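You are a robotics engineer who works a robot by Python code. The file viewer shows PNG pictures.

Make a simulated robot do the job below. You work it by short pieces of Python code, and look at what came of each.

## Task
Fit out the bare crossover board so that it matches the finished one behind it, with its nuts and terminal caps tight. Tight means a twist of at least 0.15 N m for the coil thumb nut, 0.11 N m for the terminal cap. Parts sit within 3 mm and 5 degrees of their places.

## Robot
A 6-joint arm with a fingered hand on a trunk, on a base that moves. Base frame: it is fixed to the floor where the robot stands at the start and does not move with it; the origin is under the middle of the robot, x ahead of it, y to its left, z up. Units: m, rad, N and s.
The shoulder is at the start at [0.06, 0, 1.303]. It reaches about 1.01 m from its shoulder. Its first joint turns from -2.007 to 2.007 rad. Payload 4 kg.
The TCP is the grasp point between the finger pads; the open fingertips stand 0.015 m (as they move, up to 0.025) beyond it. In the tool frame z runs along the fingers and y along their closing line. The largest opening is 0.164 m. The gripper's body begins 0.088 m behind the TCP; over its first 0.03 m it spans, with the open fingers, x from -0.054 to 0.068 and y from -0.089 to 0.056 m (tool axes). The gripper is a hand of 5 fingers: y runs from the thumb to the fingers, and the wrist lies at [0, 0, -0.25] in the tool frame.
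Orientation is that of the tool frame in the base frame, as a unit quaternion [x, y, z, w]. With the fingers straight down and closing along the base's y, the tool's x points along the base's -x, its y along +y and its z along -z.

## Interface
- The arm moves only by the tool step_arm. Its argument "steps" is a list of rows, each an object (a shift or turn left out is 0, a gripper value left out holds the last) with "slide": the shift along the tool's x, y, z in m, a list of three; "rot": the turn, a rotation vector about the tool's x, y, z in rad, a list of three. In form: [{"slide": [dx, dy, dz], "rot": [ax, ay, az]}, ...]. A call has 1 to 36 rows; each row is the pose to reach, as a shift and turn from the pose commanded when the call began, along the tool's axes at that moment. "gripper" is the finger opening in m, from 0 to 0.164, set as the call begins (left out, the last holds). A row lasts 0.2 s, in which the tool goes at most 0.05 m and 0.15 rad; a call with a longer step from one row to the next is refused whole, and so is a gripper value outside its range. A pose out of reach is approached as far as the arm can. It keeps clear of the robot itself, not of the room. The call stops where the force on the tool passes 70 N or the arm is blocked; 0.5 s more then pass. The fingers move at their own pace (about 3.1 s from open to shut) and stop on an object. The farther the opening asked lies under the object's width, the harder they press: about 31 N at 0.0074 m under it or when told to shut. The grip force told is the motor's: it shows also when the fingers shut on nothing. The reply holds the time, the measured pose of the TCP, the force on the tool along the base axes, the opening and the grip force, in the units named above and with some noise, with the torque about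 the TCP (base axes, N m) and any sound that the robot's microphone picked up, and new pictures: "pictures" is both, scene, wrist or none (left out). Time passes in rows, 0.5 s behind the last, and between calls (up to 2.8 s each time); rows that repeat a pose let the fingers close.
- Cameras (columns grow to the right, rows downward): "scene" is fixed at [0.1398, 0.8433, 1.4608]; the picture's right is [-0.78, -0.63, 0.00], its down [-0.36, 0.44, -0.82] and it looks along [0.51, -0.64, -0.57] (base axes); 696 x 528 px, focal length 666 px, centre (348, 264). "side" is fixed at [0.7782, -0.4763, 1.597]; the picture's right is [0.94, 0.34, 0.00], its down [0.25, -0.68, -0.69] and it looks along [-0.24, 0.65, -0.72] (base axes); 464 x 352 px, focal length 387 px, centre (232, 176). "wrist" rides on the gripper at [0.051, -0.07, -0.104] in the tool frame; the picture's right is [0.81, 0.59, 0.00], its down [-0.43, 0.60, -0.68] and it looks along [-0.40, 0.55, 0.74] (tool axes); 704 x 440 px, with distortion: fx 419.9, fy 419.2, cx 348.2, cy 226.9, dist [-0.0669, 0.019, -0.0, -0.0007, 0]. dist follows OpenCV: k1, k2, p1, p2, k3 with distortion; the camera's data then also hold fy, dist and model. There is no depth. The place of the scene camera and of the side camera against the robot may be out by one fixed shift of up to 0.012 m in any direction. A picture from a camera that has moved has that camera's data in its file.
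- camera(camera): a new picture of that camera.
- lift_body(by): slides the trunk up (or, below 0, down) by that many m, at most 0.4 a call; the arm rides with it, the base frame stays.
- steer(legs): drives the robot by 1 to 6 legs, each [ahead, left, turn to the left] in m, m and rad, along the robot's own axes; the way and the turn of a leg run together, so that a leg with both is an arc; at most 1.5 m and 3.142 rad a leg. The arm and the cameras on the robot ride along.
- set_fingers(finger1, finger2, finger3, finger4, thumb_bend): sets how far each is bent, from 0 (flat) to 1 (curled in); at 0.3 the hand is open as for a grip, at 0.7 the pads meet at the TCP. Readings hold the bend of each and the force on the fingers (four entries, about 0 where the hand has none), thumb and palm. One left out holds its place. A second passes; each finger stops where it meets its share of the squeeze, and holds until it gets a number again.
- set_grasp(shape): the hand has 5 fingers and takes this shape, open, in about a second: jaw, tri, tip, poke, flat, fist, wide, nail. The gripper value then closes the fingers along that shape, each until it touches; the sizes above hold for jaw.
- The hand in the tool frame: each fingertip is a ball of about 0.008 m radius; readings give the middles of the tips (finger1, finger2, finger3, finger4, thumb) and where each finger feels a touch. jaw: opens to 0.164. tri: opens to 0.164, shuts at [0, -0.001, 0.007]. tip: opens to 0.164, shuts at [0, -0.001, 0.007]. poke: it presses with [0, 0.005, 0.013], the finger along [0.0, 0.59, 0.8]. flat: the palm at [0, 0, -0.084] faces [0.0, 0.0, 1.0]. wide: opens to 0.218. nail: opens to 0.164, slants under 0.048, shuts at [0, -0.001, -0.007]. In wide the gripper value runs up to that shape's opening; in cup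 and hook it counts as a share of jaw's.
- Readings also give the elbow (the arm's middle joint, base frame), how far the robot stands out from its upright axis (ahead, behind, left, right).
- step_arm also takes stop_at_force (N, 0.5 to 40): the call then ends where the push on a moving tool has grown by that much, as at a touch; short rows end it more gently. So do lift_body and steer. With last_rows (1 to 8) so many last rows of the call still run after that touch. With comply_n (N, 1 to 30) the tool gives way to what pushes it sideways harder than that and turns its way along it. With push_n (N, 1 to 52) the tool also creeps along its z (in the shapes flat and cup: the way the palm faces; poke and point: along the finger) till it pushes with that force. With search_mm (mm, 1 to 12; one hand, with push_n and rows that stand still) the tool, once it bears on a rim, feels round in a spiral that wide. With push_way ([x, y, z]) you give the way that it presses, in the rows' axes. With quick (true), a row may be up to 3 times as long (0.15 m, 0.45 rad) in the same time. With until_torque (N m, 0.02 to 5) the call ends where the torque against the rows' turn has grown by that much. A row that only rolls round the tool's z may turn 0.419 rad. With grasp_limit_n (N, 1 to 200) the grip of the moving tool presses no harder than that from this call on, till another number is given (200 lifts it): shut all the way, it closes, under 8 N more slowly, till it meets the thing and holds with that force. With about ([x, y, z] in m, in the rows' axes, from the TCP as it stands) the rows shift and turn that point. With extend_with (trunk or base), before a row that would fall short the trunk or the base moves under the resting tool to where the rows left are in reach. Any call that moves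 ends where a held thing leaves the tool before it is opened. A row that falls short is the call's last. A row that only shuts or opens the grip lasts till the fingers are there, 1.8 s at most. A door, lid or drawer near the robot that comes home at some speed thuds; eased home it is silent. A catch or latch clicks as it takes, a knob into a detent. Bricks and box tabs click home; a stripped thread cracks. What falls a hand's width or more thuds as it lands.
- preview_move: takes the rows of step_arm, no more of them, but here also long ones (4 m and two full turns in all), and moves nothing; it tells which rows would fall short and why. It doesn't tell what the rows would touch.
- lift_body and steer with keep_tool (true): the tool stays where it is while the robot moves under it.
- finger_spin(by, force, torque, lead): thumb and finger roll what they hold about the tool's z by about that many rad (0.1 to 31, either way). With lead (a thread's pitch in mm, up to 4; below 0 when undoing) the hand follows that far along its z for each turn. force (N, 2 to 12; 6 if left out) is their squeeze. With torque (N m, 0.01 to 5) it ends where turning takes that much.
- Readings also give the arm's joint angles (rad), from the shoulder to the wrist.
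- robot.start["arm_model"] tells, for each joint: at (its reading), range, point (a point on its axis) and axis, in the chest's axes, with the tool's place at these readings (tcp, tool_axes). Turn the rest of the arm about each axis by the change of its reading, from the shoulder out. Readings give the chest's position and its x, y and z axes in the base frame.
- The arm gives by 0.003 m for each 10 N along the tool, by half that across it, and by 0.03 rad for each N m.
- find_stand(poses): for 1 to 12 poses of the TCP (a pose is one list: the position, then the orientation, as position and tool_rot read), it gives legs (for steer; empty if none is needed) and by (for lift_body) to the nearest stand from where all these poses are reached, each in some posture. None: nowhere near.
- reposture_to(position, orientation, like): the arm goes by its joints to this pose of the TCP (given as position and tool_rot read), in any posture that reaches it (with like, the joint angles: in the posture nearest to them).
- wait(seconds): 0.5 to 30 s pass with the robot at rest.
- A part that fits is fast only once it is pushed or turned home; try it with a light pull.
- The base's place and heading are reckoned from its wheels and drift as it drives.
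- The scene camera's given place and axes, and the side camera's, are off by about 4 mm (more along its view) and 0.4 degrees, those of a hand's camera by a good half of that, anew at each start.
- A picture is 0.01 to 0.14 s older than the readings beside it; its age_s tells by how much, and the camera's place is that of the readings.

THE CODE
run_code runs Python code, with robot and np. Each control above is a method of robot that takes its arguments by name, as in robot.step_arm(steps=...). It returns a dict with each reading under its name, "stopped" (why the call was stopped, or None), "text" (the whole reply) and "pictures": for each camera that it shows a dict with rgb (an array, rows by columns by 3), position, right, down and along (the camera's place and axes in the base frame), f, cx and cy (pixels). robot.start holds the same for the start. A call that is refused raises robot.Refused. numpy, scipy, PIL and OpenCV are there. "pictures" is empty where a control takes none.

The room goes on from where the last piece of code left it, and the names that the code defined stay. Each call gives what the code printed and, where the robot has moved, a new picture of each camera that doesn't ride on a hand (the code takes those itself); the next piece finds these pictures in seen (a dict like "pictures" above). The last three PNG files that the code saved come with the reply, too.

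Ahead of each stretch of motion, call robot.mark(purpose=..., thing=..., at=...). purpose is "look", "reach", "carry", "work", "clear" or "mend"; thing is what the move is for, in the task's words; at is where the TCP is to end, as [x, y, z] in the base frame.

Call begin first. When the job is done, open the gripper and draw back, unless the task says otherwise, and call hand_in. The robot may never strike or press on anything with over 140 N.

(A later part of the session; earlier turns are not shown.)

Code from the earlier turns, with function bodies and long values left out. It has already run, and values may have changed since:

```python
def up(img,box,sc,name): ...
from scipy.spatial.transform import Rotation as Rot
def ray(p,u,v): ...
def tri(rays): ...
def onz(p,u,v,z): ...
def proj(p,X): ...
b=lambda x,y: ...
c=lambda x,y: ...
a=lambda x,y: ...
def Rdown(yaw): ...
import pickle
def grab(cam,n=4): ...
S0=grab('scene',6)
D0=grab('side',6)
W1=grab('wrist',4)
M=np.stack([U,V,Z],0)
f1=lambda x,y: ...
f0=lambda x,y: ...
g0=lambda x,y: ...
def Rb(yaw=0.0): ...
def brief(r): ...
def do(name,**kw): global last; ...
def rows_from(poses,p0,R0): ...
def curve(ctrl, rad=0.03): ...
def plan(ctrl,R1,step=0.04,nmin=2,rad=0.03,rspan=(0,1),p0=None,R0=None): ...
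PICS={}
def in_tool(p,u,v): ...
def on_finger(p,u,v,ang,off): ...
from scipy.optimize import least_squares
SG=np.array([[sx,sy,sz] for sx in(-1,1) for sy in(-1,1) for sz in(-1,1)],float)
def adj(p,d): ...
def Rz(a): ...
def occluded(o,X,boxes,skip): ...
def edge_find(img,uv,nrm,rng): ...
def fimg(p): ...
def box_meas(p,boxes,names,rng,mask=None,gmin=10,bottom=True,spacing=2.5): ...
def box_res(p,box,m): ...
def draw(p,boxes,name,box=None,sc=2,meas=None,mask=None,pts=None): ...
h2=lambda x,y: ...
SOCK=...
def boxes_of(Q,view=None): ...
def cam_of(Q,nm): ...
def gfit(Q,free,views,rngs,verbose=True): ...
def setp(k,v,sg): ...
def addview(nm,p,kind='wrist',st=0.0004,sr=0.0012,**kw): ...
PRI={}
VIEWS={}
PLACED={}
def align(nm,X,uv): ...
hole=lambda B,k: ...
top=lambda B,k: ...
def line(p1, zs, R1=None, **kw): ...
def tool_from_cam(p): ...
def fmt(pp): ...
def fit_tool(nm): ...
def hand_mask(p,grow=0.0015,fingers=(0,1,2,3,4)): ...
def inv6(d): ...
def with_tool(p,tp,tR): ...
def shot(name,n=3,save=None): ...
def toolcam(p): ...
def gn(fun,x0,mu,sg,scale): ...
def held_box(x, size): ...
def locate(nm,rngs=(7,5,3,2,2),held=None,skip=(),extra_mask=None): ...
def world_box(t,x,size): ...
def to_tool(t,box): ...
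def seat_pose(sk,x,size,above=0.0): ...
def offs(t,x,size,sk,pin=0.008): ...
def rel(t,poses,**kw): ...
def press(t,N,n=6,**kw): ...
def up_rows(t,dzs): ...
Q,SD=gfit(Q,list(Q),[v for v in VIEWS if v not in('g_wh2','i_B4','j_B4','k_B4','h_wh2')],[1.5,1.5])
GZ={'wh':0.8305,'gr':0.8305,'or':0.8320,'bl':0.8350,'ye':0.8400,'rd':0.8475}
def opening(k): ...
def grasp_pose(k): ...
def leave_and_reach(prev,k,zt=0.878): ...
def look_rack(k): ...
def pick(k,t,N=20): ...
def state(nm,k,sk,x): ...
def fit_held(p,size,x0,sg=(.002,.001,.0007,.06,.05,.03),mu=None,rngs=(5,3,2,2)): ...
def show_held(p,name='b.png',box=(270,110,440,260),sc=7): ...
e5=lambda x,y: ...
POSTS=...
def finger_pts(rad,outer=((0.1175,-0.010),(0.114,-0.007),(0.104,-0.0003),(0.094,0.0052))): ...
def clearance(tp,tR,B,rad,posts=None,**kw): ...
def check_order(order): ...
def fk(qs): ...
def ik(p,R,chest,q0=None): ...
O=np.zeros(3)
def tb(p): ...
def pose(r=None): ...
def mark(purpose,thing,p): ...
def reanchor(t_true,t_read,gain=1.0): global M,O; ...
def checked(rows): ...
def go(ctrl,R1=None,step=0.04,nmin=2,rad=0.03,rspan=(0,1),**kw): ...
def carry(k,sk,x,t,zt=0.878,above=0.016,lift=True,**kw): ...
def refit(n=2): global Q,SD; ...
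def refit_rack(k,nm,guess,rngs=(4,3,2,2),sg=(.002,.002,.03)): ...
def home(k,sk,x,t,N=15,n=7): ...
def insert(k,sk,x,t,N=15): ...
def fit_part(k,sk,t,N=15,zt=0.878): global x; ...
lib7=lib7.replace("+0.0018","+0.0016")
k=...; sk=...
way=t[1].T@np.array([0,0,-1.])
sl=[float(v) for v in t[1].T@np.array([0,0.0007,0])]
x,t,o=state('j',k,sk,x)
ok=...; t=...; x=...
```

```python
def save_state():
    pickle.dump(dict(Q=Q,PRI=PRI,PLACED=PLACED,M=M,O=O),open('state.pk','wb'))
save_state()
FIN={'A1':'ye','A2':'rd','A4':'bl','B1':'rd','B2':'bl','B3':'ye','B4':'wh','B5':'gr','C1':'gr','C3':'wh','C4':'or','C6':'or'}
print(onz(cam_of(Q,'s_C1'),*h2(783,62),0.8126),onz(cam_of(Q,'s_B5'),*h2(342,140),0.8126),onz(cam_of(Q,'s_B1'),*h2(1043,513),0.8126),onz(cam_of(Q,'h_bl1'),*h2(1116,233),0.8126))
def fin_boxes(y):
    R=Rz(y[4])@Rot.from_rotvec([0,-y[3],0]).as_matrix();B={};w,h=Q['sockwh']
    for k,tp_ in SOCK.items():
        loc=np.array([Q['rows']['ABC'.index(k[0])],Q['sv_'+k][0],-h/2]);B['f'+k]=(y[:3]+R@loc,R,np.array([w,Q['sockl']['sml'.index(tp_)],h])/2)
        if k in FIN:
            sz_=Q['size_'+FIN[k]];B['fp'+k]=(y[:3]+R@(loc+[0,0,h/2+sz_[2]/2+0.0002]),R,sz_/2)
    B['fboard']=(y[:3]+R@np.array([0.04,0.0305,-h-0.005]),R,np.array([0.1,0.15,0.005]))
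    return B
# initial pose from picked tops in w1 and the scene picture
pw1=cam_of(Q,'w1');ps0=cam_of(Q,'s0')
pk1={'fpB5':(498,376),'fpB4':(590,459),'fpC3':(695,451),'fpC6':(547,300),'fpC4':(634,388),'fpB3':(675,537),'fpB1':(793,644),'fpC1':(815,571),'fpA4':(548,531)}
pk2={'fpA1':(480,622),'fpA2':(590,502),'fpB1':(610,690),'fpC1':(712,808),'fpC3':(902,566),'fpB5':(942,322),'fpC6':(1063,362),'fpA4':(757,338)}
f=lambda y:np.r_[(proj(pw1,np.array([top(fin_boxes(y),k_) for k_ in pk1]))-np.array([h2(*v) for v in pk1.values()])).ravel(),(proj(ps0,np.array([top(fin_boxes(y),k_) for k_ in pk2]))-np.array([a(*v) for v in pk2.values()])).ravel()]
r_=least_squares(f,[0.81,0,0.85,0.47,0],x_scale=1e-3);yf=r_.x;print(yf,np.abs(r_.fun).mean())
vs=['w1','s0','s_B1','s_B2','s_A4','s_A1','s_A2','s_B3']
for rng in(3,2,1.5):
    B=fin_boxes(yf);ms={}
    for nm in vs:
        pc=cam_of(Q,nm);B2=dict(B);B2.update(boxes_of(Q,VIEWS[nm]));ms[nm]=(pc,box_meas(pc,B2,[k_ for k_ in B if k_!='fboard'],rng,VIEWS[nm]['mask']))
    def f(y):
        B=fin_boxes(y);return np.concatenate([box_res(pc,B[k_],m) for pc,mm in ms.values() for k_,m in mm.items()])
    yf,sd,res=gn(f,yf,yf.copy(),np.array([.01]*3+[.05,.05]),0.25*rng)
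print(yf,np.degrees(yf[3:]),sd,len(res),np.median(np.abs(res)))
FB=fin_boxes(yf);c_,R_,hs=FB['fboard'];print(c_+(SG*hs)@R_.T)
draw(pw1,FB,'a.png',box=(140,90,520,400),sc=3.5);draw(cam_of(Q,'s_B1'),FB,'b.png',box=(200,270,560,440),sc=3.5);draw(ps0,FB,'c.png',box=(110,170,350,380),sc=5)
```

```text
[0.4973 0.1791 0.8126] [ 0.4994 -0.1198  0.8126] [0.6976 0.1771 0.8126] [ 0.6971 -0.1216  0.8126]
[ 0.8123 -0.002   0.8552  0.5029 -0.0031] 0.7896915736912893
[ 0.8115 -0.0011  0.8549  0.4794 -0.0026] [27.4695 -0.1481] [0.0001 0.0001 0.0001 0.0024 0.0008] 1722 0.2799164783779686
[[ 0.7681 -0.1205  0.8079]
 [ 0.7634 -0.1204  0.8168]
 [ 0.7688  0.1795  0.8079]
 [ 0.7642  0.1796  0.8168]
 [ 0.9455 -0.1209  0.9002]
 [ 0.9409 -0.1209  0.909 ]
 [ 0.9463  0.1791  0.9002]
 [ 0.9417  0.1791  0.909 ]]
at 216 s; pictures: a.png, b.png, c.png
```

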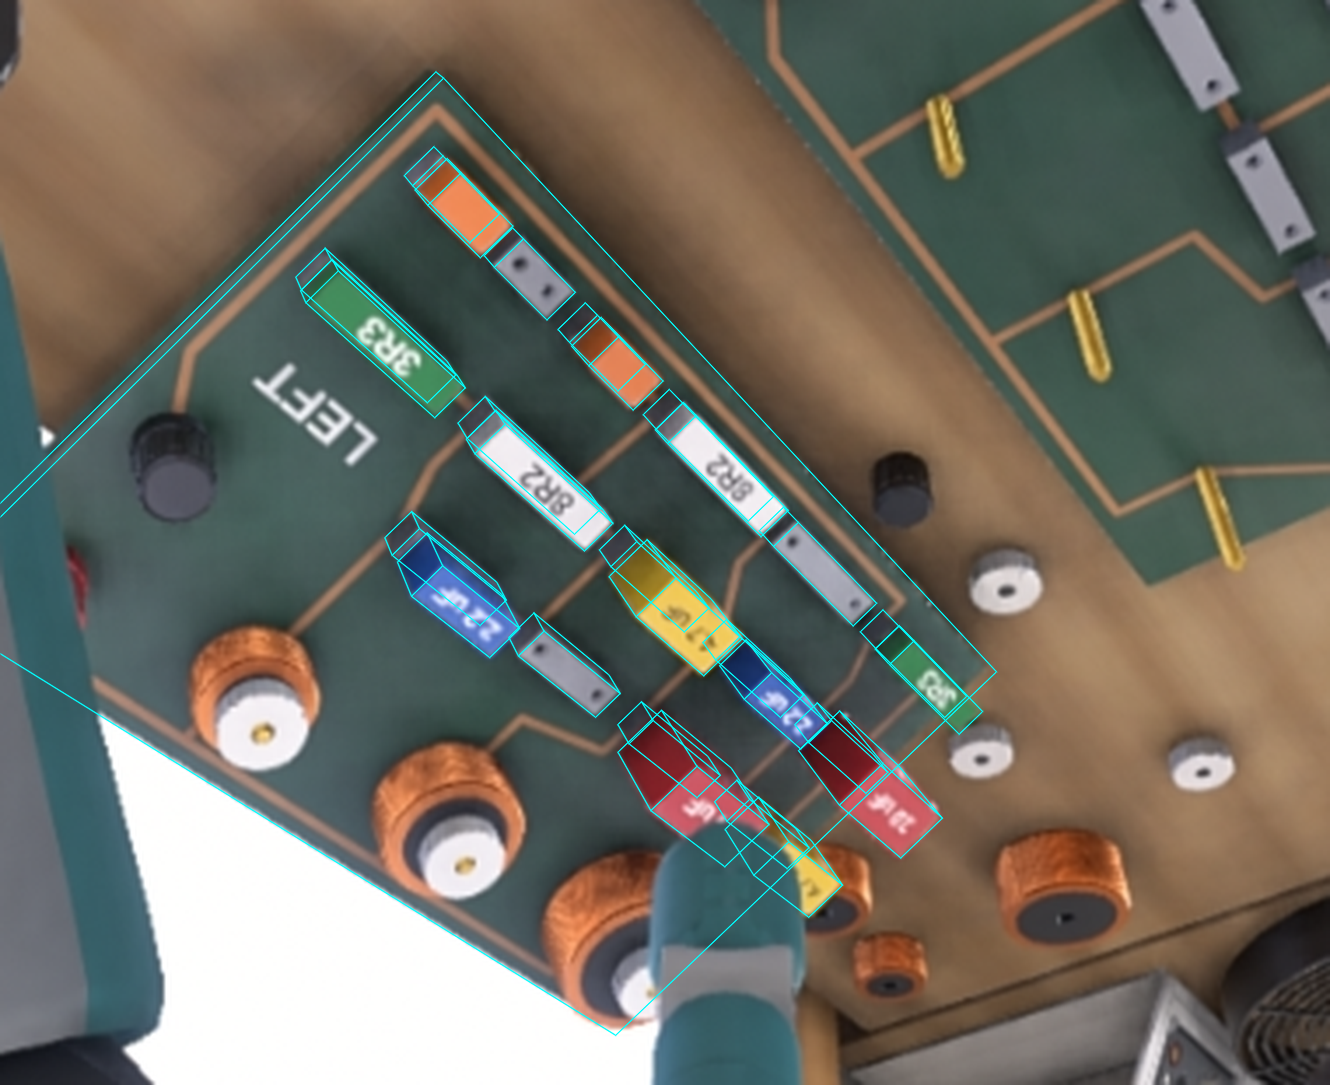

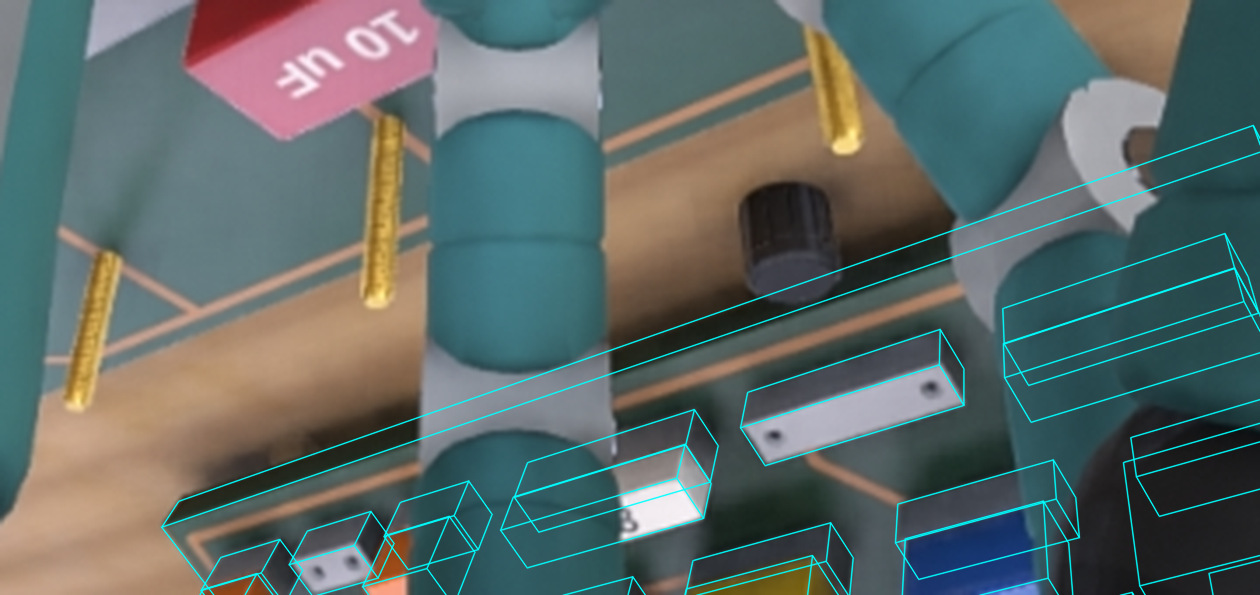

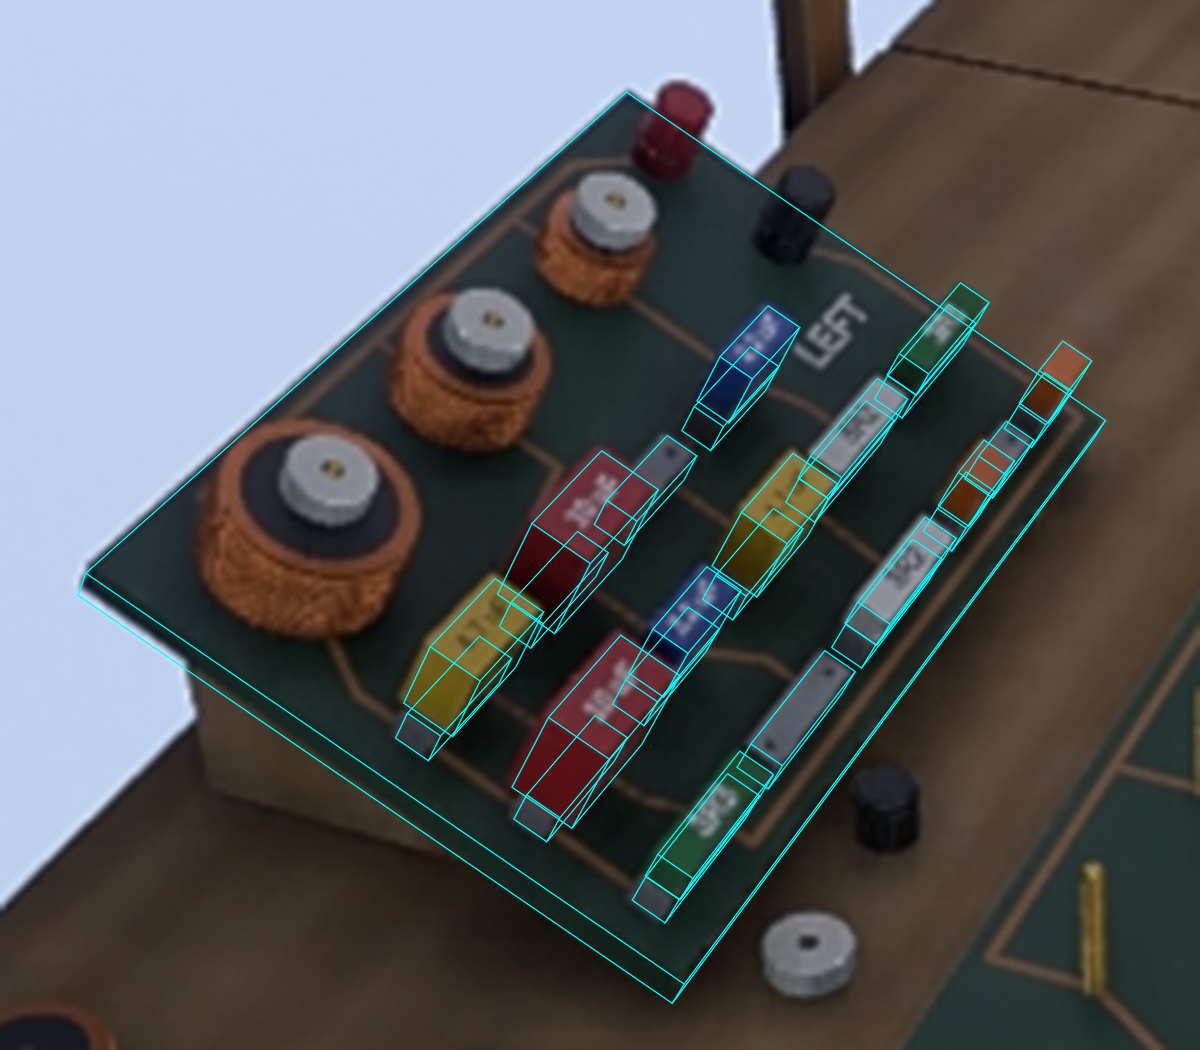

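```python
lib11=r'''
# cylinder: (base centre, R, r, h)
def cyl_X(cy,L):
    c_,R,r_,h=cy;return c_+np.stack([r_*L[:,0],r_*L[:,1],h*L[:,2]],1)@R.T
def cyl_samples(p,cy,parts='tbs',spacing=1.5):
    c_,R,r_,h=cy;ol=R.T@(p['position']-c_);a0=np.arctan2(ol[1],ol[0]);dd=np.hypot(ol[0],ol[1]);da=np.arccos(min(1,r_/max(dd,1e-9)))
    px=p['f']/np.linalg.norm(ol);L=[];T=[];K=[]
    def arc(a,b_,z,kind):
        n=max(3,int((b_-a)*r_*px/spacing));th=np.linspace(a,b_,n,endpoint=False)+(b_-a)/n/2
        L.append(np.stack([np.cos(th),np.sin(th),0*th+z],1));T.append(np.stack([-np.sin(th),np.cos(th),0*th],1));K.extend([kind]*n)
    if 't' in parts or 'f' in parts: arc(a0+da,a0+2*np.pi-da,1,'f')
    if ('t' in parts or 'n' in parts) and da>0.3: arc(a0-da+0.25,a0+da-0.25,1,'n')
    if 'b' in parts and da>0.3: arc(a0-da,a0+da,0,'b')
    if 's' in parts and da>0.3:
        ln=np.linalg.norm(np.diff(proj(p,cyl_X(cy,np.array([[0,0,0.],[0,0,1]]))),axis=0))
        if ln>4:
            n=max(2,int(ln/spacing));z=np.linspace(0.08,0.92,n)
            for a_ in(a0-da,a0+da): L.append(np.stack([np.cos(a_)+0*z,np.sin(a_)+0*z,z],1));T.append(np.tile([0,0,1.],(n,1)));K.extend(['s']*n)
    return np.concatenate(L),np.concatenate(T),np.array(K)
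def cyl_meas(p,cy,rng,mask=None,boxes=None,parts='tbs',gmin=6,img=None,spacing=1.5,keep=None):
    img=fimg(p) if img is None else img;h,w=img.shape[:2];dd=cy[0]-p['position']
    if dd@p['along']/np.linalg.norm(dd)<0.62: return None
    L,T,K=cyl_samples(p,cy,parts,spacing);X=cyl_X(cy,L);uv=proj(p,X);t=proj(p,X+1e-5*T@cy[1].T)-uv;t/=np.linalg.norm(t,axis=1)[:,None];nrm=np.stack([-t[:,1],t[:,0]],1)
    ok=(uv[:,0]>4)&(uv[:,0]<w-5)&(uv[:,1]>4)&(uv[:,1]<h-5)
    if boxes: ok&=~occluded(p['position'],X,boxes,None)
    if mask is not None: ok&=mask[np.clip(uv[:,1].round().astype(int),0,h-1),np.clip(uv[:,0].round().astype(int),0,w-1)]==0
    if keep is not None: ok&=keep(X,K)
    if ok.sum()<4: return None
    L,uv,nrm=L[ok],uv[ok],nrm[ok];off,g=edge_find(img,uv,nrm,rng);ok=g>gmin
    if ok.sum()<4: return None
    return (L[ok],(uv+nrm*off[:,None])[ok],nrm[ok],np.clip(g[ok]/30,0.3,1))
def cyl_res(p,cy,m): return ((proj(p,cyl_X(cy,m[0]))-m[1])*m[2]).sum(1)*m[3]
def mkcyl(y): return (np.array([y[0],y[1],y[2]]),np.eye(3),y[3],y[4]-y[2])   # u,v,z0,r,z1
def fit_cyl(y0,sg,views,rngs=(3,2,1.5,1.5),parts='tbs',imgf=None,quiet=False):
    y=np.array(y0,float);mu=y.copy()
    for rng in rngs:
        ms={}
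        for nm in views:
            pc=cam_of(Q,nm);vw=VIEWS[nm];B=boxes_of(Q,vw);B.update(FB)
            m=cyl_meas(pc,mkcyl(y),rng,vw['mask'],B,parts,img=None if imgf is None else imgf(pc))
            if m is not None: ms[nm]=(pc,m)
        y,sd,res=gn(lambda z:np.concatenate([cyl_res(pc,mkcyl(z),m) for pc,m in ms.values()]),y,mu,np.array(sg,float),0.3*rng)
    if not quiet: print(np.round(y,4),'sd',np.round(sd*1000,2),len(res),round(np.median(np.abs(res)),2),list(ms))
    return y,ms
def draw_cyl(p,cys,name,box=None,sc=4,meas=None):
    pts=np.concatenate([cyl_X(cy,cyl_samples(p,cy,'tbs',1.0)[0]) for cy in cys])
    draw(p,{},name,box=box,sc=sc,pts=pts,meas=meas)
def gold(p):
    f=fimg(p);g=np.clip((f[...,0]+f[...,1])/2-f[...,2],0,60)*2;return np.stack([g,0*g,0*g],-1)
'''
open('lib11.py','w').write(lib11);exec(lib11)
for nm in list(VIEWS):
    if nm.startswith('g_'): VIEWS.pop(nm)
refit(2)
CY={}
vb=[v for v in VIEWS if v.startswith('s_')]+['w1','over1','h_bl1']
for k_,(u,v,r_,zt) in list(POSTS.items())[:5]:
    z0=0.8126 if k_.startswith('stud') else 0.8215
    print(k_,end=' ');CY[k_],_=fit_cyl([u,v,z0,0.0025,zt],[.002,.002,1e-5,.001,.002],vb,parts='fs',imgf=gold)
for k_ in('red','blk'):
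    print(k_+'b',end=' ');CY[k_+'b'],_=fit_cyl([*CY[k_][:2],0.8126,0.0105,0.8215],[.002,.002,.001,.002,.002],vb)
draw_cyl(cam_of(Q,'s_B2'),[mkcyl(CY[k_]) for k_ in CY],'a.png',box=(200,200,560,420),sc=4)
draw_cyl(cam_of(Q,'over1'),[mkcyl(CY[k_]) for k_ in('red','blk','redb','blkb')],'b.png',box=(490,0,610,130),sc=8)
draw_cyl(cam_of(Q,'s_A4'),[mkcyl(CY[k_]) for k_ in CY],'c.png',box=(220,200,440,340),sc=6)
```

```text
{'he': [-0.0006, -0.0005, -0.0005, -0.002, 0.0013, -0.0025], 'board': [0.5593, 0.0, -0.0041, 0.8253], 'rackz': [0.8152]}
stud1 [0.6595 0.1358 0.8126 0.0032 0.8566] sd [0.19 0.04 0.01 0.04 0.3 ] 247 0.19 ['s_B2', 's_A1', 's_A2', 's_B1', 'w1']
stud2 [0.6612 0.0459 0.8126 0.0031 0.8506] sd [0.09 0.07 0.01 0.04 0.37] 305 0.21 ['s_A4', 's_B2', 's_A1', 's_B1', 'w1']
stud3 [ 0.6632 -0.0341  0.8126  0.0031  0.8466] sd [0.15 0.11 0.01 0.05 0.3 ] 317 0.21 ['s_B4', 's_C1', 's_C3', 's_A4', 's_B2', 'w1']
red [ 0.6734 -0.1005  0.8215  0.0032  0.8321] sd [0.11 0.06 0.01 0.05 0.32] 140 0.23 ['s_C4', 's_A4', 's_B3', 'w1', 'over1', 'h_bl1']
blk [ 0.6228 -0.0997  0.8215  0.003   0.8331] sd [0.11 0.09 0.01 0.07 0.3 ] 110 0.24 ['s_B4', 's_B5', 's_C3', 'w1', 'over1']
redb [ 0.6734 -0.1004  0.8126  0.0108  0.8217] sd [0.08 0.04 0.13 0.04 0.09] 587 0.25 ['s_B5', 's_C4', 's_A4', 's_B3', 'w1', 'over1', 'h_bl1']
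blkb [ 0.6229 -0.0997  0.813   0.0107  0.8222] sd [0.11 0.1  0.17 0.06 0.14] 343 0.15 ['s_B4', 's_B5', 's_C3', 's_A4', 'w1', 'over1']
at 216 s; pictures: a.png, b.png, c.png
```

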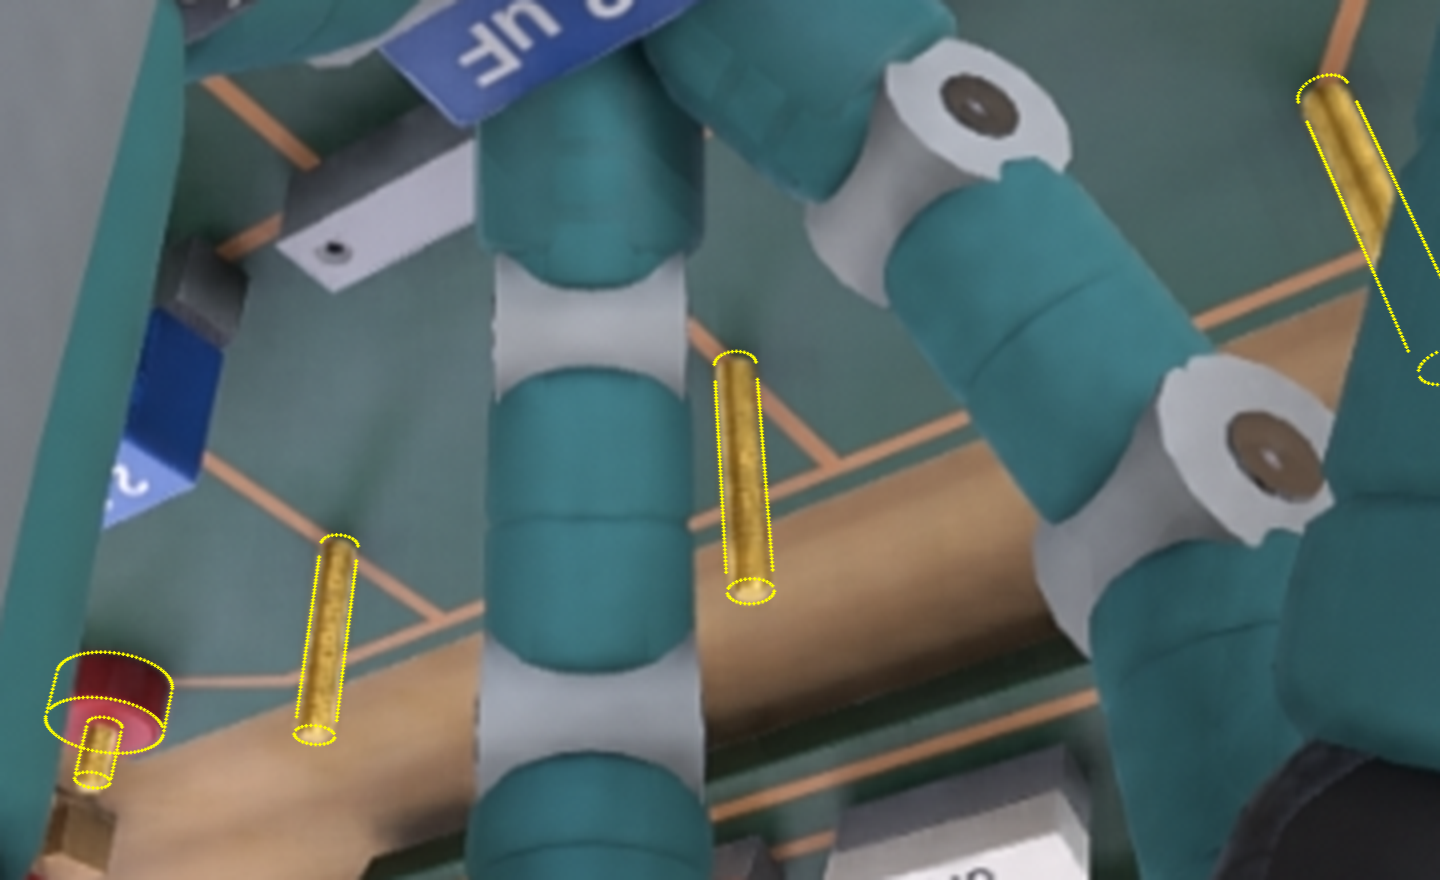

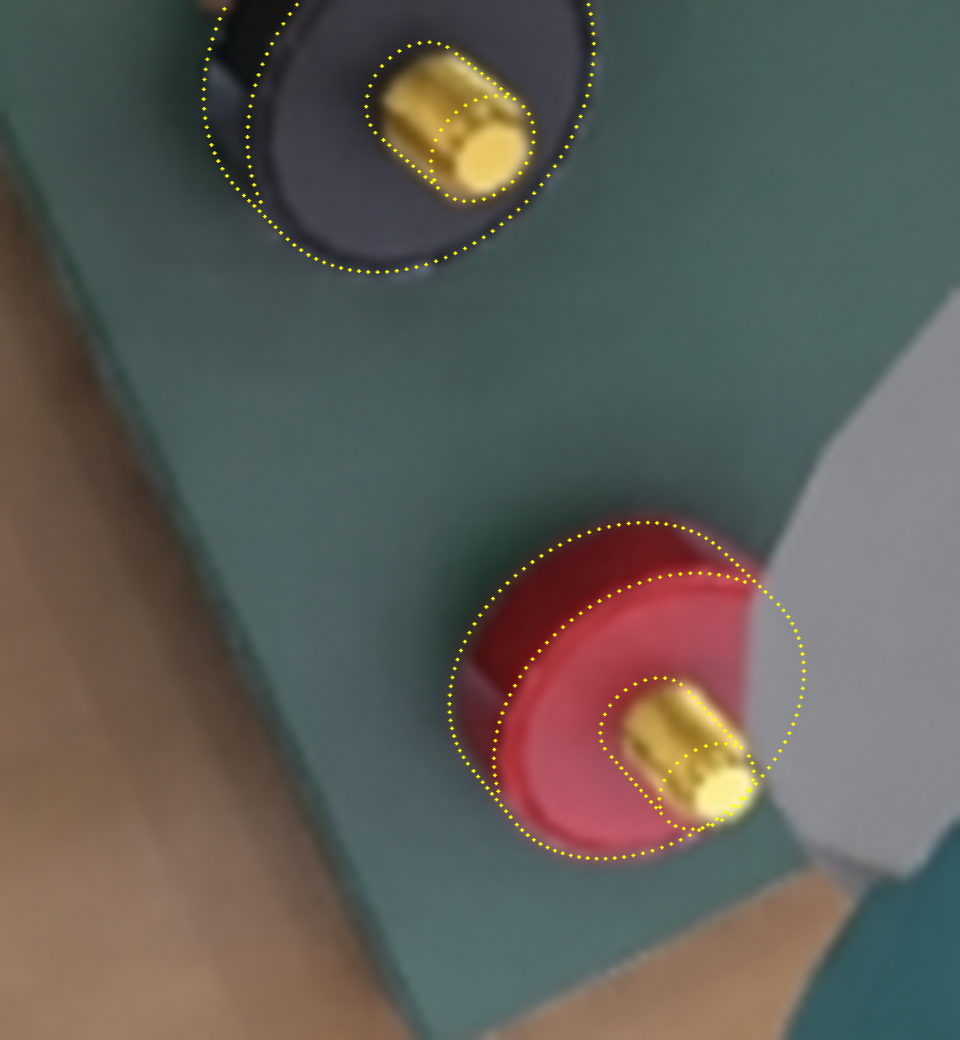

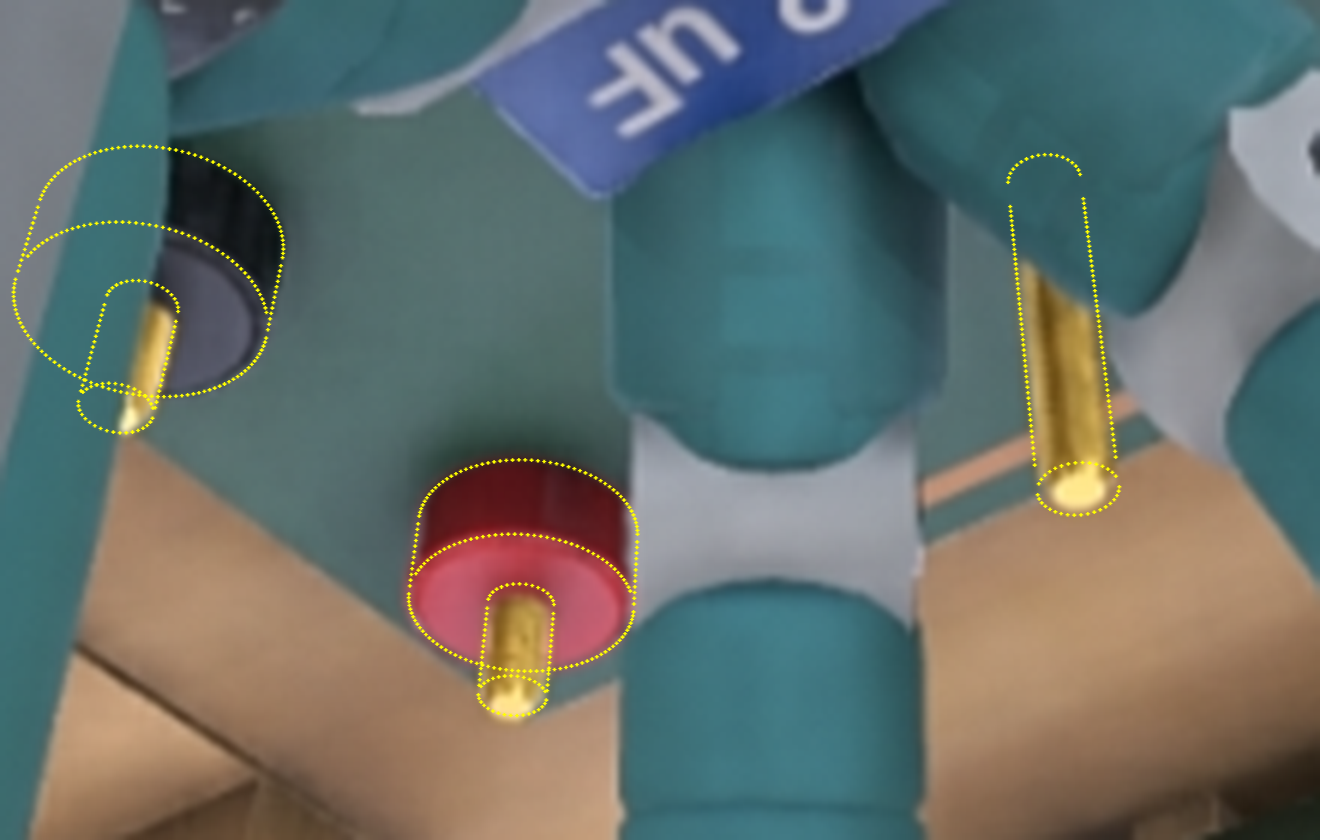

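```python
VIEWS['s0']['p']['rgb']=S0['rgb']
ps0=cam_of(Q,'s0');pw1=cam_of(Q,'w1');pd0=cam_of(Q,'d0');pw0=cam_of(Q,'w0')
e_=lambda x,y:(30+x/5-.5,310+y/5-.5)
w35=lambda x,y:(140+x/3.5-.5,90+y/3.5-.5)
LP={'big':(e_(575,605),c(639,85),w35(1066,918),0.029),'mid':(e_(426,359),c(795,156),w35(826,913),0.022),'small':(e_(176,575),c(792,81),w35(890,986),0.018),
'nutA':(e_(984,635),c(505,142),w35(1203,772),0.0115),'nutB':(e_(874,388),c(620,208),w35(982,759),0.0115),'nutC':(e_(1209,242),c(540,299),w35(1007,591),0.0115),
'capR':(e_(1236,793),c(378,108),None,0.0085),'capK':(e_(1285,90),c(557,372),w35(902,505),0.0085)}
for k_,(p1,p2,p3,r_) in LP.items():
    X,e=tri([ray(ps0,*p1),ray(pd0,*p2)]+([ray(pw1,*p3)] if p3 else []));print(k_,X,np.round(e,4))
    CY[k_],_=fit_cyl([X[0],X[1],0.8035,r_,X[2]],[.003,.003,.0007,.003,.003],['s0','d0','w1','w0']+(['s_B1','s_C1'] if k_=='capK' else []),rngs=(3,2.5,2,1.5,1.5))
L_=[mkcyl(CY[k_]) for k_ in LP]
draw_cyl(ps0,L_,'a.png',box=(30,310,310,500),sc=5);draw_cyl(pw1,L_,'b.png',box=(350,200,570,390),sc=6);draw_cyl(pd0,L_,'c.png',box=(245,95,365,185),sc=10)
```

```text
big [0.8166 0.3353 0.8298] [0.0011 0.0004 0.0008]
[0.8151 0.3341 0.8028 0.0268 0.8279] sd [0.25 0.25 0.38 0.17 0.27] 344 0.34 ['s0', 'd0', 'w1', 'w0']
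mid [0.9073 0.2758 0.8236] [0.0016 0.0013 0.0024]
[0.9074 0.2755 0.8032 0.0216 0.8201] sd [0.52 0.41 0.5  0.33 0.45] 180 0.29 ['s0', 'd0', 'w1', 'w0']
small [0.9207 0.3571 0.8199] [0.0014 0.0009 0.0009]
[0.9215 0.3574 0.803  0.0165 0.8215] sd [0.41 0.34 0.52 0.24 0.45] 169 0.24 ['s0', 'd0', 'w1', 'w0']
nutA [0.7294 0.2945 0.8124] [0.0008 0.0002 0.0009]
[0.7294 0.2948 0.804  0.0123 0.8122] sd [0.26 0.24 0.39 0.19 0.3 ] 154 0.24 ['s0', 'd0', 'w1', 'w0']
nutB [0.7982 0.2318 0.8128] [0.0016 0.0016 0.0011]
[0.7991 0.2314 0.804  0.0123 0.8122] sd [0.33 0.29 0.43 0.23 0.31] 156 0.33 ['s0', 'd0', 'w1', 'w0']
nutC [0.7419 0.1479 0.8129] [0.0005 0.0002 0.0006]
[0.7421 0.148  0.8041 0.0123 0.8123] sd [0.25 0.26 0.41 0.18 0.28] 173 0.23 ['s0', 'd0', 'w1', 'w0']
capR [0.6483 0.3185 0.8188] [0.0003 0.0003]
[0.6482 0.3198 0.8029 0.0096 0.8185] sd [0.34 0.43 0.59 0.28 0.55] 102 0.14 ['s0', 'd0', 'w1']
capK [0.7479 0.0847 0.817 ] [0.001  0.001  0.0001]
[0.7473 0.0851 0.802  0.0099 0.8191] sd [0.24 0.14 0.21 0.11 0.19] 324 0.2 ['s0', 'd0', 'w1', 'w0', 's_B1', 's_C1']
at 216 s; pictures: a.png, b.png, c.png
```

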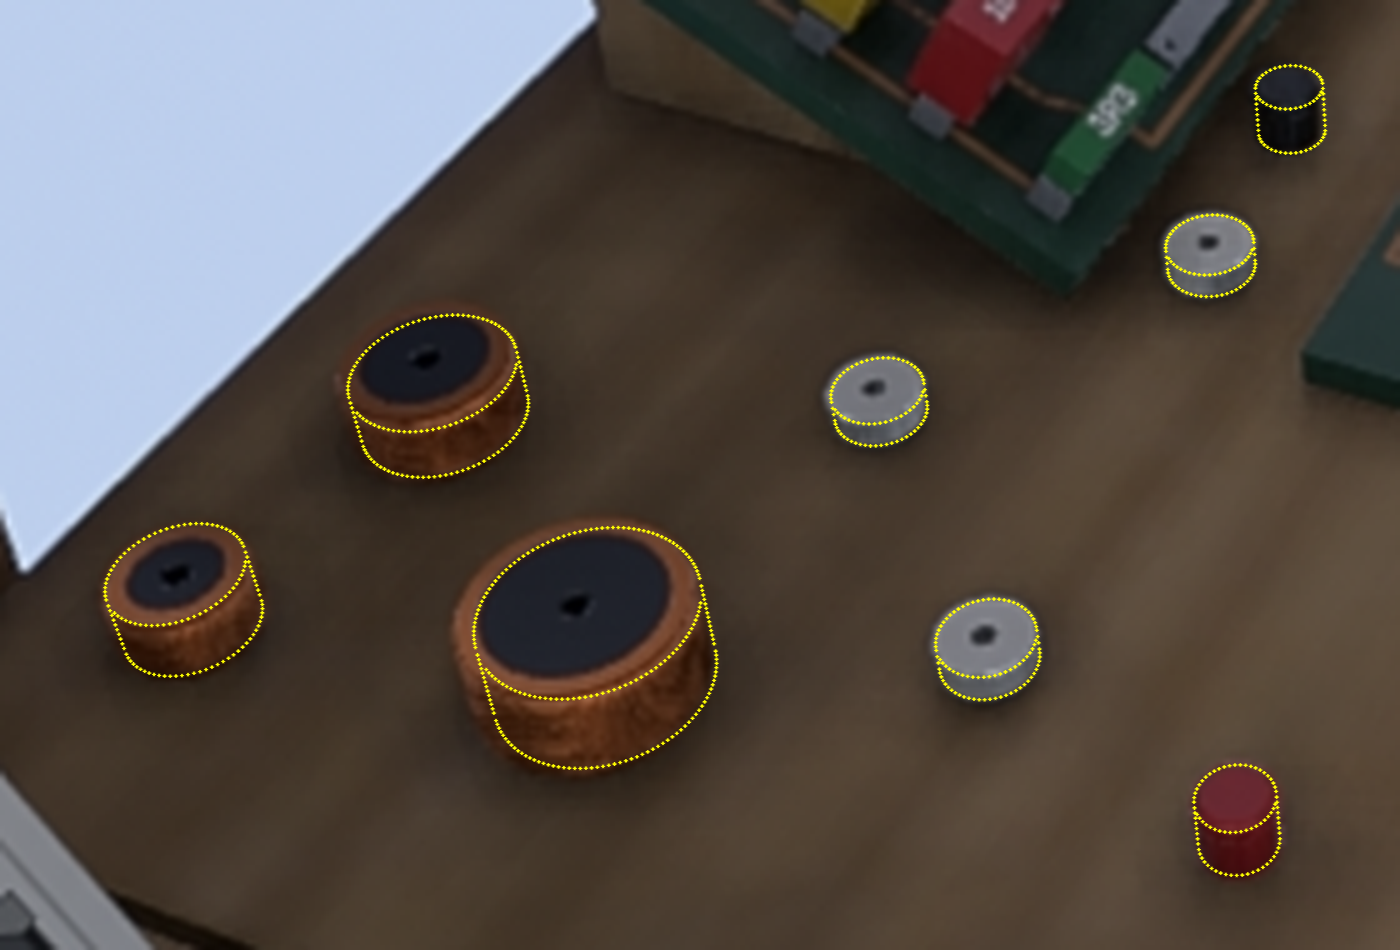

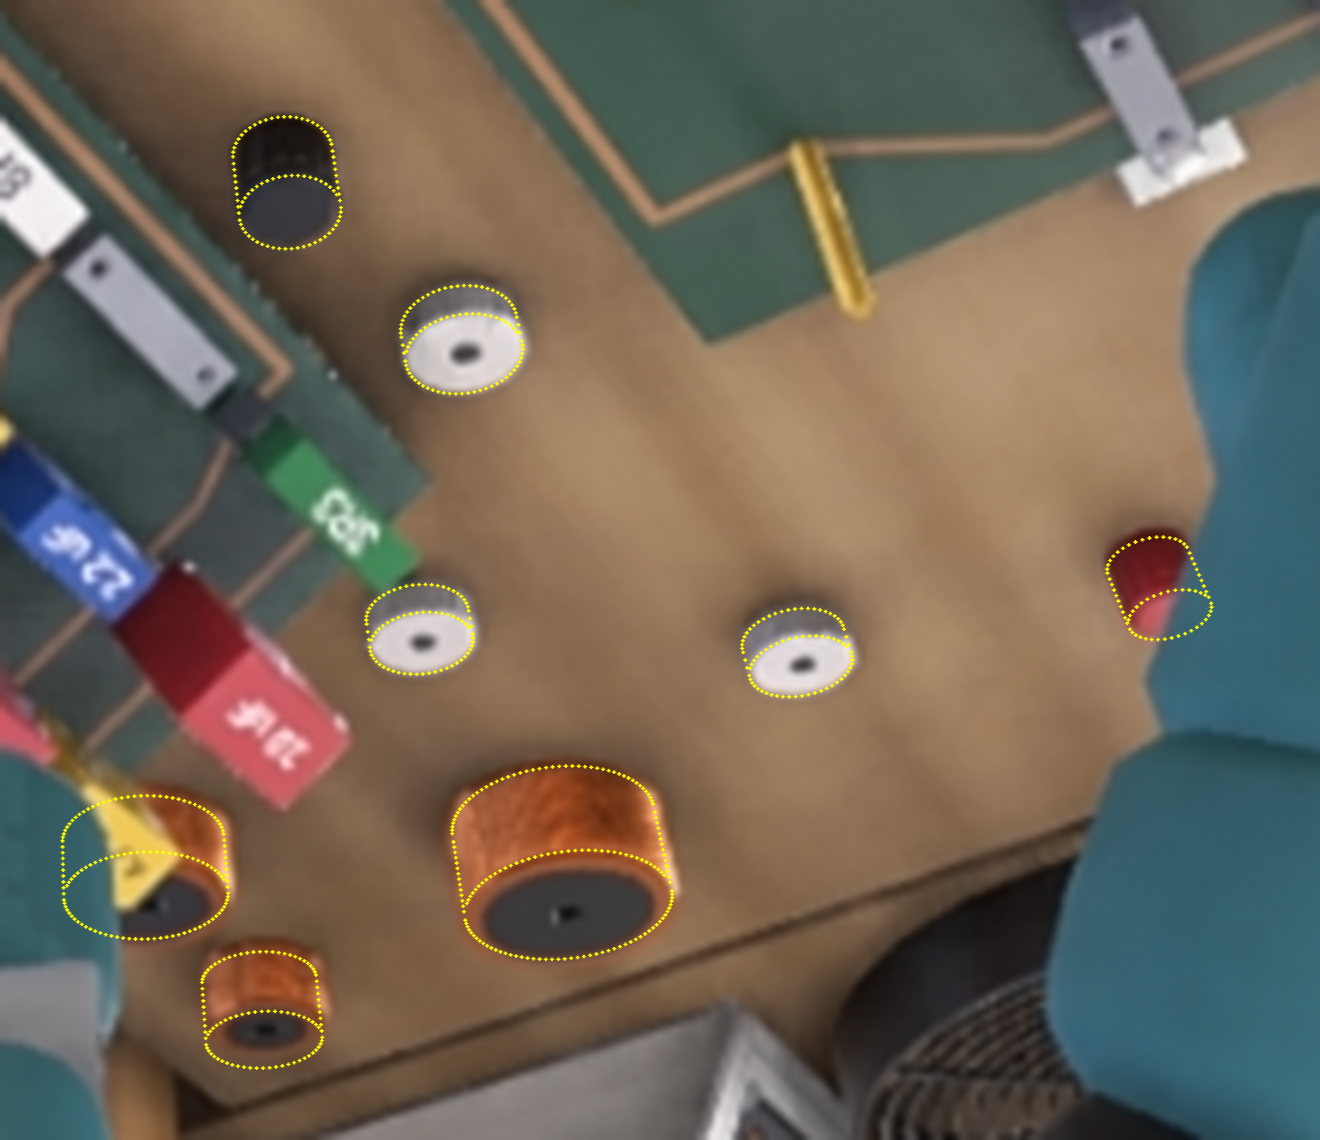

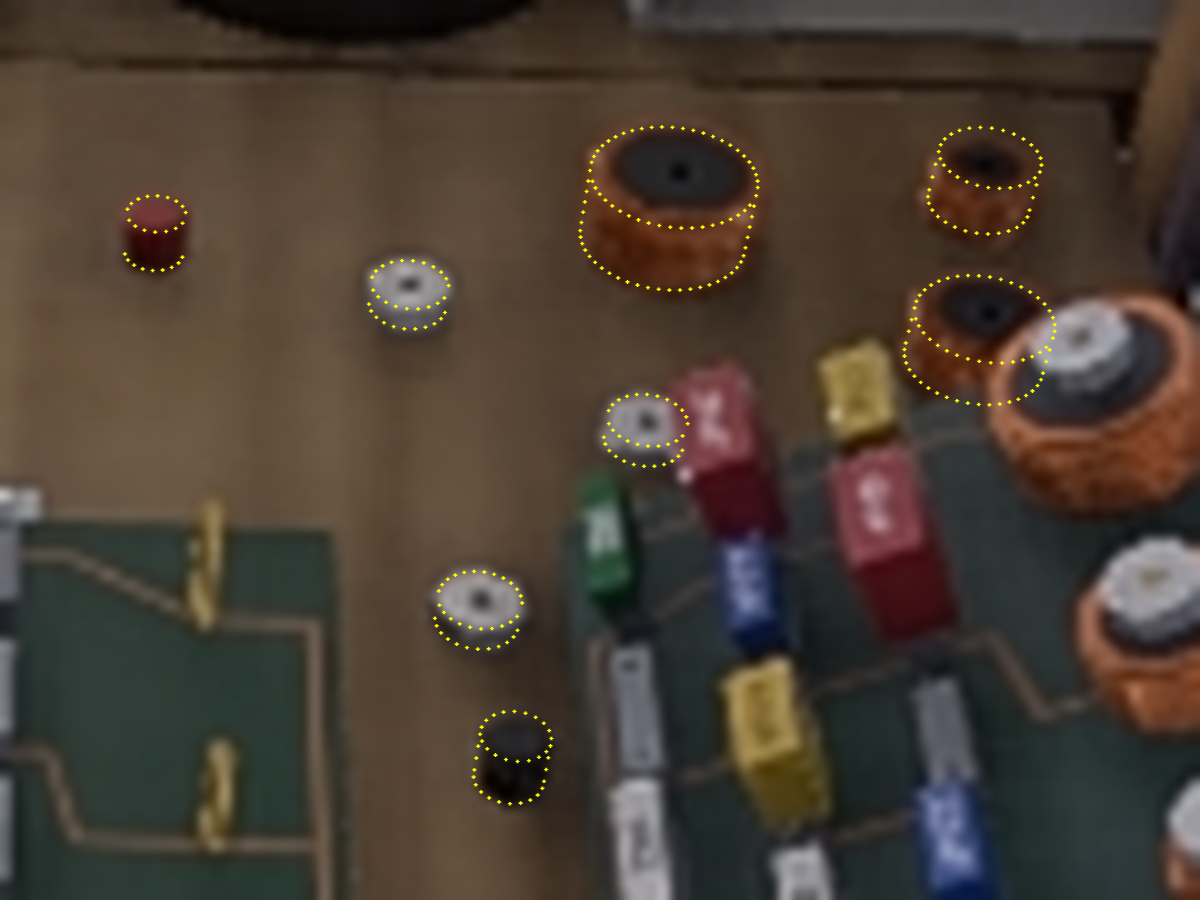

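```python
up(D0['rgb'],(240,0,400,140),7,'a.png')
up(W1['rgb'],(340,330,560,440),6,'b.png')
for nm,uv in [('table back-left',(1125/10+245,95+100/10)),('poster base front',(245+635/10,95+30/10)),('poster base back',(245+1160/10,95+42/10))]: print(nm,onz(pd0,*uv,0.803))
print('back edge',onz(ps0,*e_(25,570),0.803),onz(ps0,*e_(595,20),0.803))
lib12=r'''
def obstacles(CYS):
    B=boxes_of(Q);B.update(FB);bz=Q['board'][3]-Q['sockwh'][1]
    B['board']=(np.array([0.598,0.029,bz-0.005]),Rz(Q['board'][2]),np.array([0.1,0.15,0.005]))
    c_,R,hs=FB['fboard']
    for nm,(du,v,r_,h) in dict(fc1=(0.0615,0.105,0.030,0.040),fc2=(0.063,0.015,0.023,0.034),fc3=(0.065,-0.065,0.018,0.03)).items():
        B[nm]=(c_+R@np.array([du,v,0.005+h/2]),R,np.array([r_,r_,h/2]))
    B['wedge']=(np.array([0.88,0.03,0.825]),np.eye(3),np.array([0.06,0.135,0.022]))
    P={k:(y[0],y[1],y[3],y[4]) for k,y in CYS.items()}
    return B,P
def scan(tp,rad,CYS,yaws=range(-195,180,15),tilt=None,**kw):
    B,P=obstacles(CYS);out=[]
    for yw in yaws:
        R=Rb(np.radians(yw))
        if tilt is not None: R=Rot.from_rotvec(tilt).as_matrix()@R
        d,f_,k_=clearance(np.array(tp),R,B,rad,posts=P,**kw)[0];out.append('%d:%.0f%s'%(yw,d,'' if d>4 else '('+f_+k_+')'))
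    print('  '+' '.join(out))
'''
open('lib12.py','w').write(lib12);exec(lib12)
CY['big']=np.array([0.8163,0.3353,0.803,0.030,0.8295]);CY['mid']=np.array([0.9077,0.2762,0.803,0.023,0.824]);CY['small']=np.array([0.921,0.3573,0.803,0.018,0.8205])
for k_ in('nutA','nutB','nutC'): CY[k_][2:]=[0.803,0.013,0.813]
for k_ in('capR','capK'): CY[k_][2:]=[0.803,0.010,0.819]
for k_ in LP:
    y=CY[k_];o_={n:v for n,v in CY.items() if n!=k_};print('pick',k_)
    scan([y[0],y[1],max(y[4]-0.005,0.8118)+0.0065],[y[3]+0.007,y[3]+0.013],o_)
```

```text
table back-left [0.9816 0.4144 0.803 ]
poster base front [0.8184 0.4482 0.803 ]
poster base back [0.9998 0.4489 0.803 ]
back edge [0.9737 0.3589 0.803 ] [0.9706 0.1183 0.803 ]
pick big
  -195:9 -180:30 -165:14 -150:-6(f1mid) -135:-6(f1mid) -120:9 -105:-2(f1small) -90:-3(f1small) -75:14 -60:7 -45:5 -30:12 -15:24 0:6 15:5 30:21 45:24 60:-0(f4mid) 75:-6(f4mid) 90:-1(f4mid) 105:4 120:-3(f4small) 135:5 150:5 165:9
pick mid
  -195:-8(f1wedge) -180:-8(f4small) -165:-8(f4small) -150:9 -135:17 -120:-8(f4big) -105:-8(f4big) -90:-8(f4big) -75:16 -60:9 -45:4(f1small) -30:-8(f1small) -15:-6(f4fboard) 0:-8(f4fboard) 15:-8(f4fboard) 30:-8(f1big) 45:-8(f1big) 60:1(f1big) 75:22 90:5 105:9 120:2(f1fboard) 135:-8(f1fboard) 150:-8(f1fboard) 165:-8(f1wedge)
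pick small
  -195:-8(f1mid) -180:12 -165:21 -150:14 -135:12 -120:14 -105:21 -90:15 -75:-8(f4big) -60:-8(f4big) -45:-8(f4big) -30:16 -15:6 0:-8(f4mid) 15:-8(f4mid) 30:3(f4mid) 45:24 60:6 75:-8(f1big) 90:-8(f1big) 105:1(f1big) 120:19 135:-2(f1mid) 150:-8(f1mid) 165:-8(f1mid)
pick nutA
  -195:14 -180:2(f1fboard) -165:3(f1nutB) -150:-8(f1nutB) -135:4(f1nutB) -120:22 -105:-2(f1big) -90:-8(f1big) -75:-8(f1big) -60:-0(f1big) -45:23 -30:20 -15:15 0:6 15:19 30:6 45:-0(f1capR) 60:-8(f4nutB) 75:-6(f4nutB) 90:18 105:8 120:-8(f4big) 135:-8(f4big) 150:-8(f4big) 165:14
pick nutB
  -195:-8(f1fboard) -180:-8(f1fboard) -165:-8(f1fA1) -150:-8(f1fboard) -135:-1(f1fboard) -120:-8(f4nutA) -105:-6(f4nutA) -90:-8(f1mid) -75:-7(f1mid) -60:3(f3fboard) -45:-6(f1big) -30:-8(f1big) -15:-8(f1big) 0:-8(f4fboard) 15:-8(f4fboard) 30:-8(f4fB1) 45:-8(f4fA1) 60:-8(f4fboard) 75:-8(f4fboard) 90:1(f5fboard) 105:-1(f5fboard) 120:-7(f4mid) 135:-8(f4mid) 150:-8(f1fC1) 165:-8(f1fboard)
pick nutC
  -195:-8(f5fC1) -180:-8(f1fC3) -165:-8(f1fboard) -150:-8(f1fB2) -135:-8(f1fB2) -120:-8(f1fboard) -105:-8(f1fboard) -90:-8(f1fboard) -75:-8(f2fpC1) -60:-8(f2fC1) -45:-8(f2fC1) -30:-8(f2fC1) -15:-8(f2fC1) 0:-8(f2fboard) 15:-8(f3fC1) 30:-8(f3fC1) 45:-8(f3fC1) 60:-8(f1board) 75:-8(f1board) 90:-8(f1board) 105:-8(f1board) 120:-8(f1board) 135:-8(f5fpC1) 150:-8(f5fC1) 165:-8(f5fC1)
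pick capR
  -195:21 -180:26 -165:40 -150:19 -135:-3(f1nutA) -120:-6(f1nutA) -105:12 -90:22 -75:36 -60:33 -45:33 -30:37 -15:38 0:26 15:21 30:23 45:32 60:28 75:6 90:-6(f4nutA) 105:3(f4nutA) 120:16 135:32 150:23 165:21
pick capK
  -195:-8(f4fboard) -180:-8(f1fC3) -165:-8(f1fboard) -150:-8(f1fB3) -135:-8(f1fboard) -120:-8(f1fboard) -105:-8(f1fA2) -90:-8(f1fboard) -75:-8(f1fboard) -60:-8(f1fB1) -45:-8(f1fboard) -30:-8(f1fboard) -15:-8(f2fC2) 0:-8(f2fboard) 15:-8(f2fpC1) 30:-8(f3fC2) 45:-8(f3fC2) 60:-8(f3fC2) 75:-8(f3fboard) 90:-8(f3fpC1) 105:-8(f4fA2) 120:-8(f4fA2) 135:-8(f4fboard) 150:-8(f4fB1) 165:-8(f4fboard)
at 216 s; pictures: a.png, b.png
```

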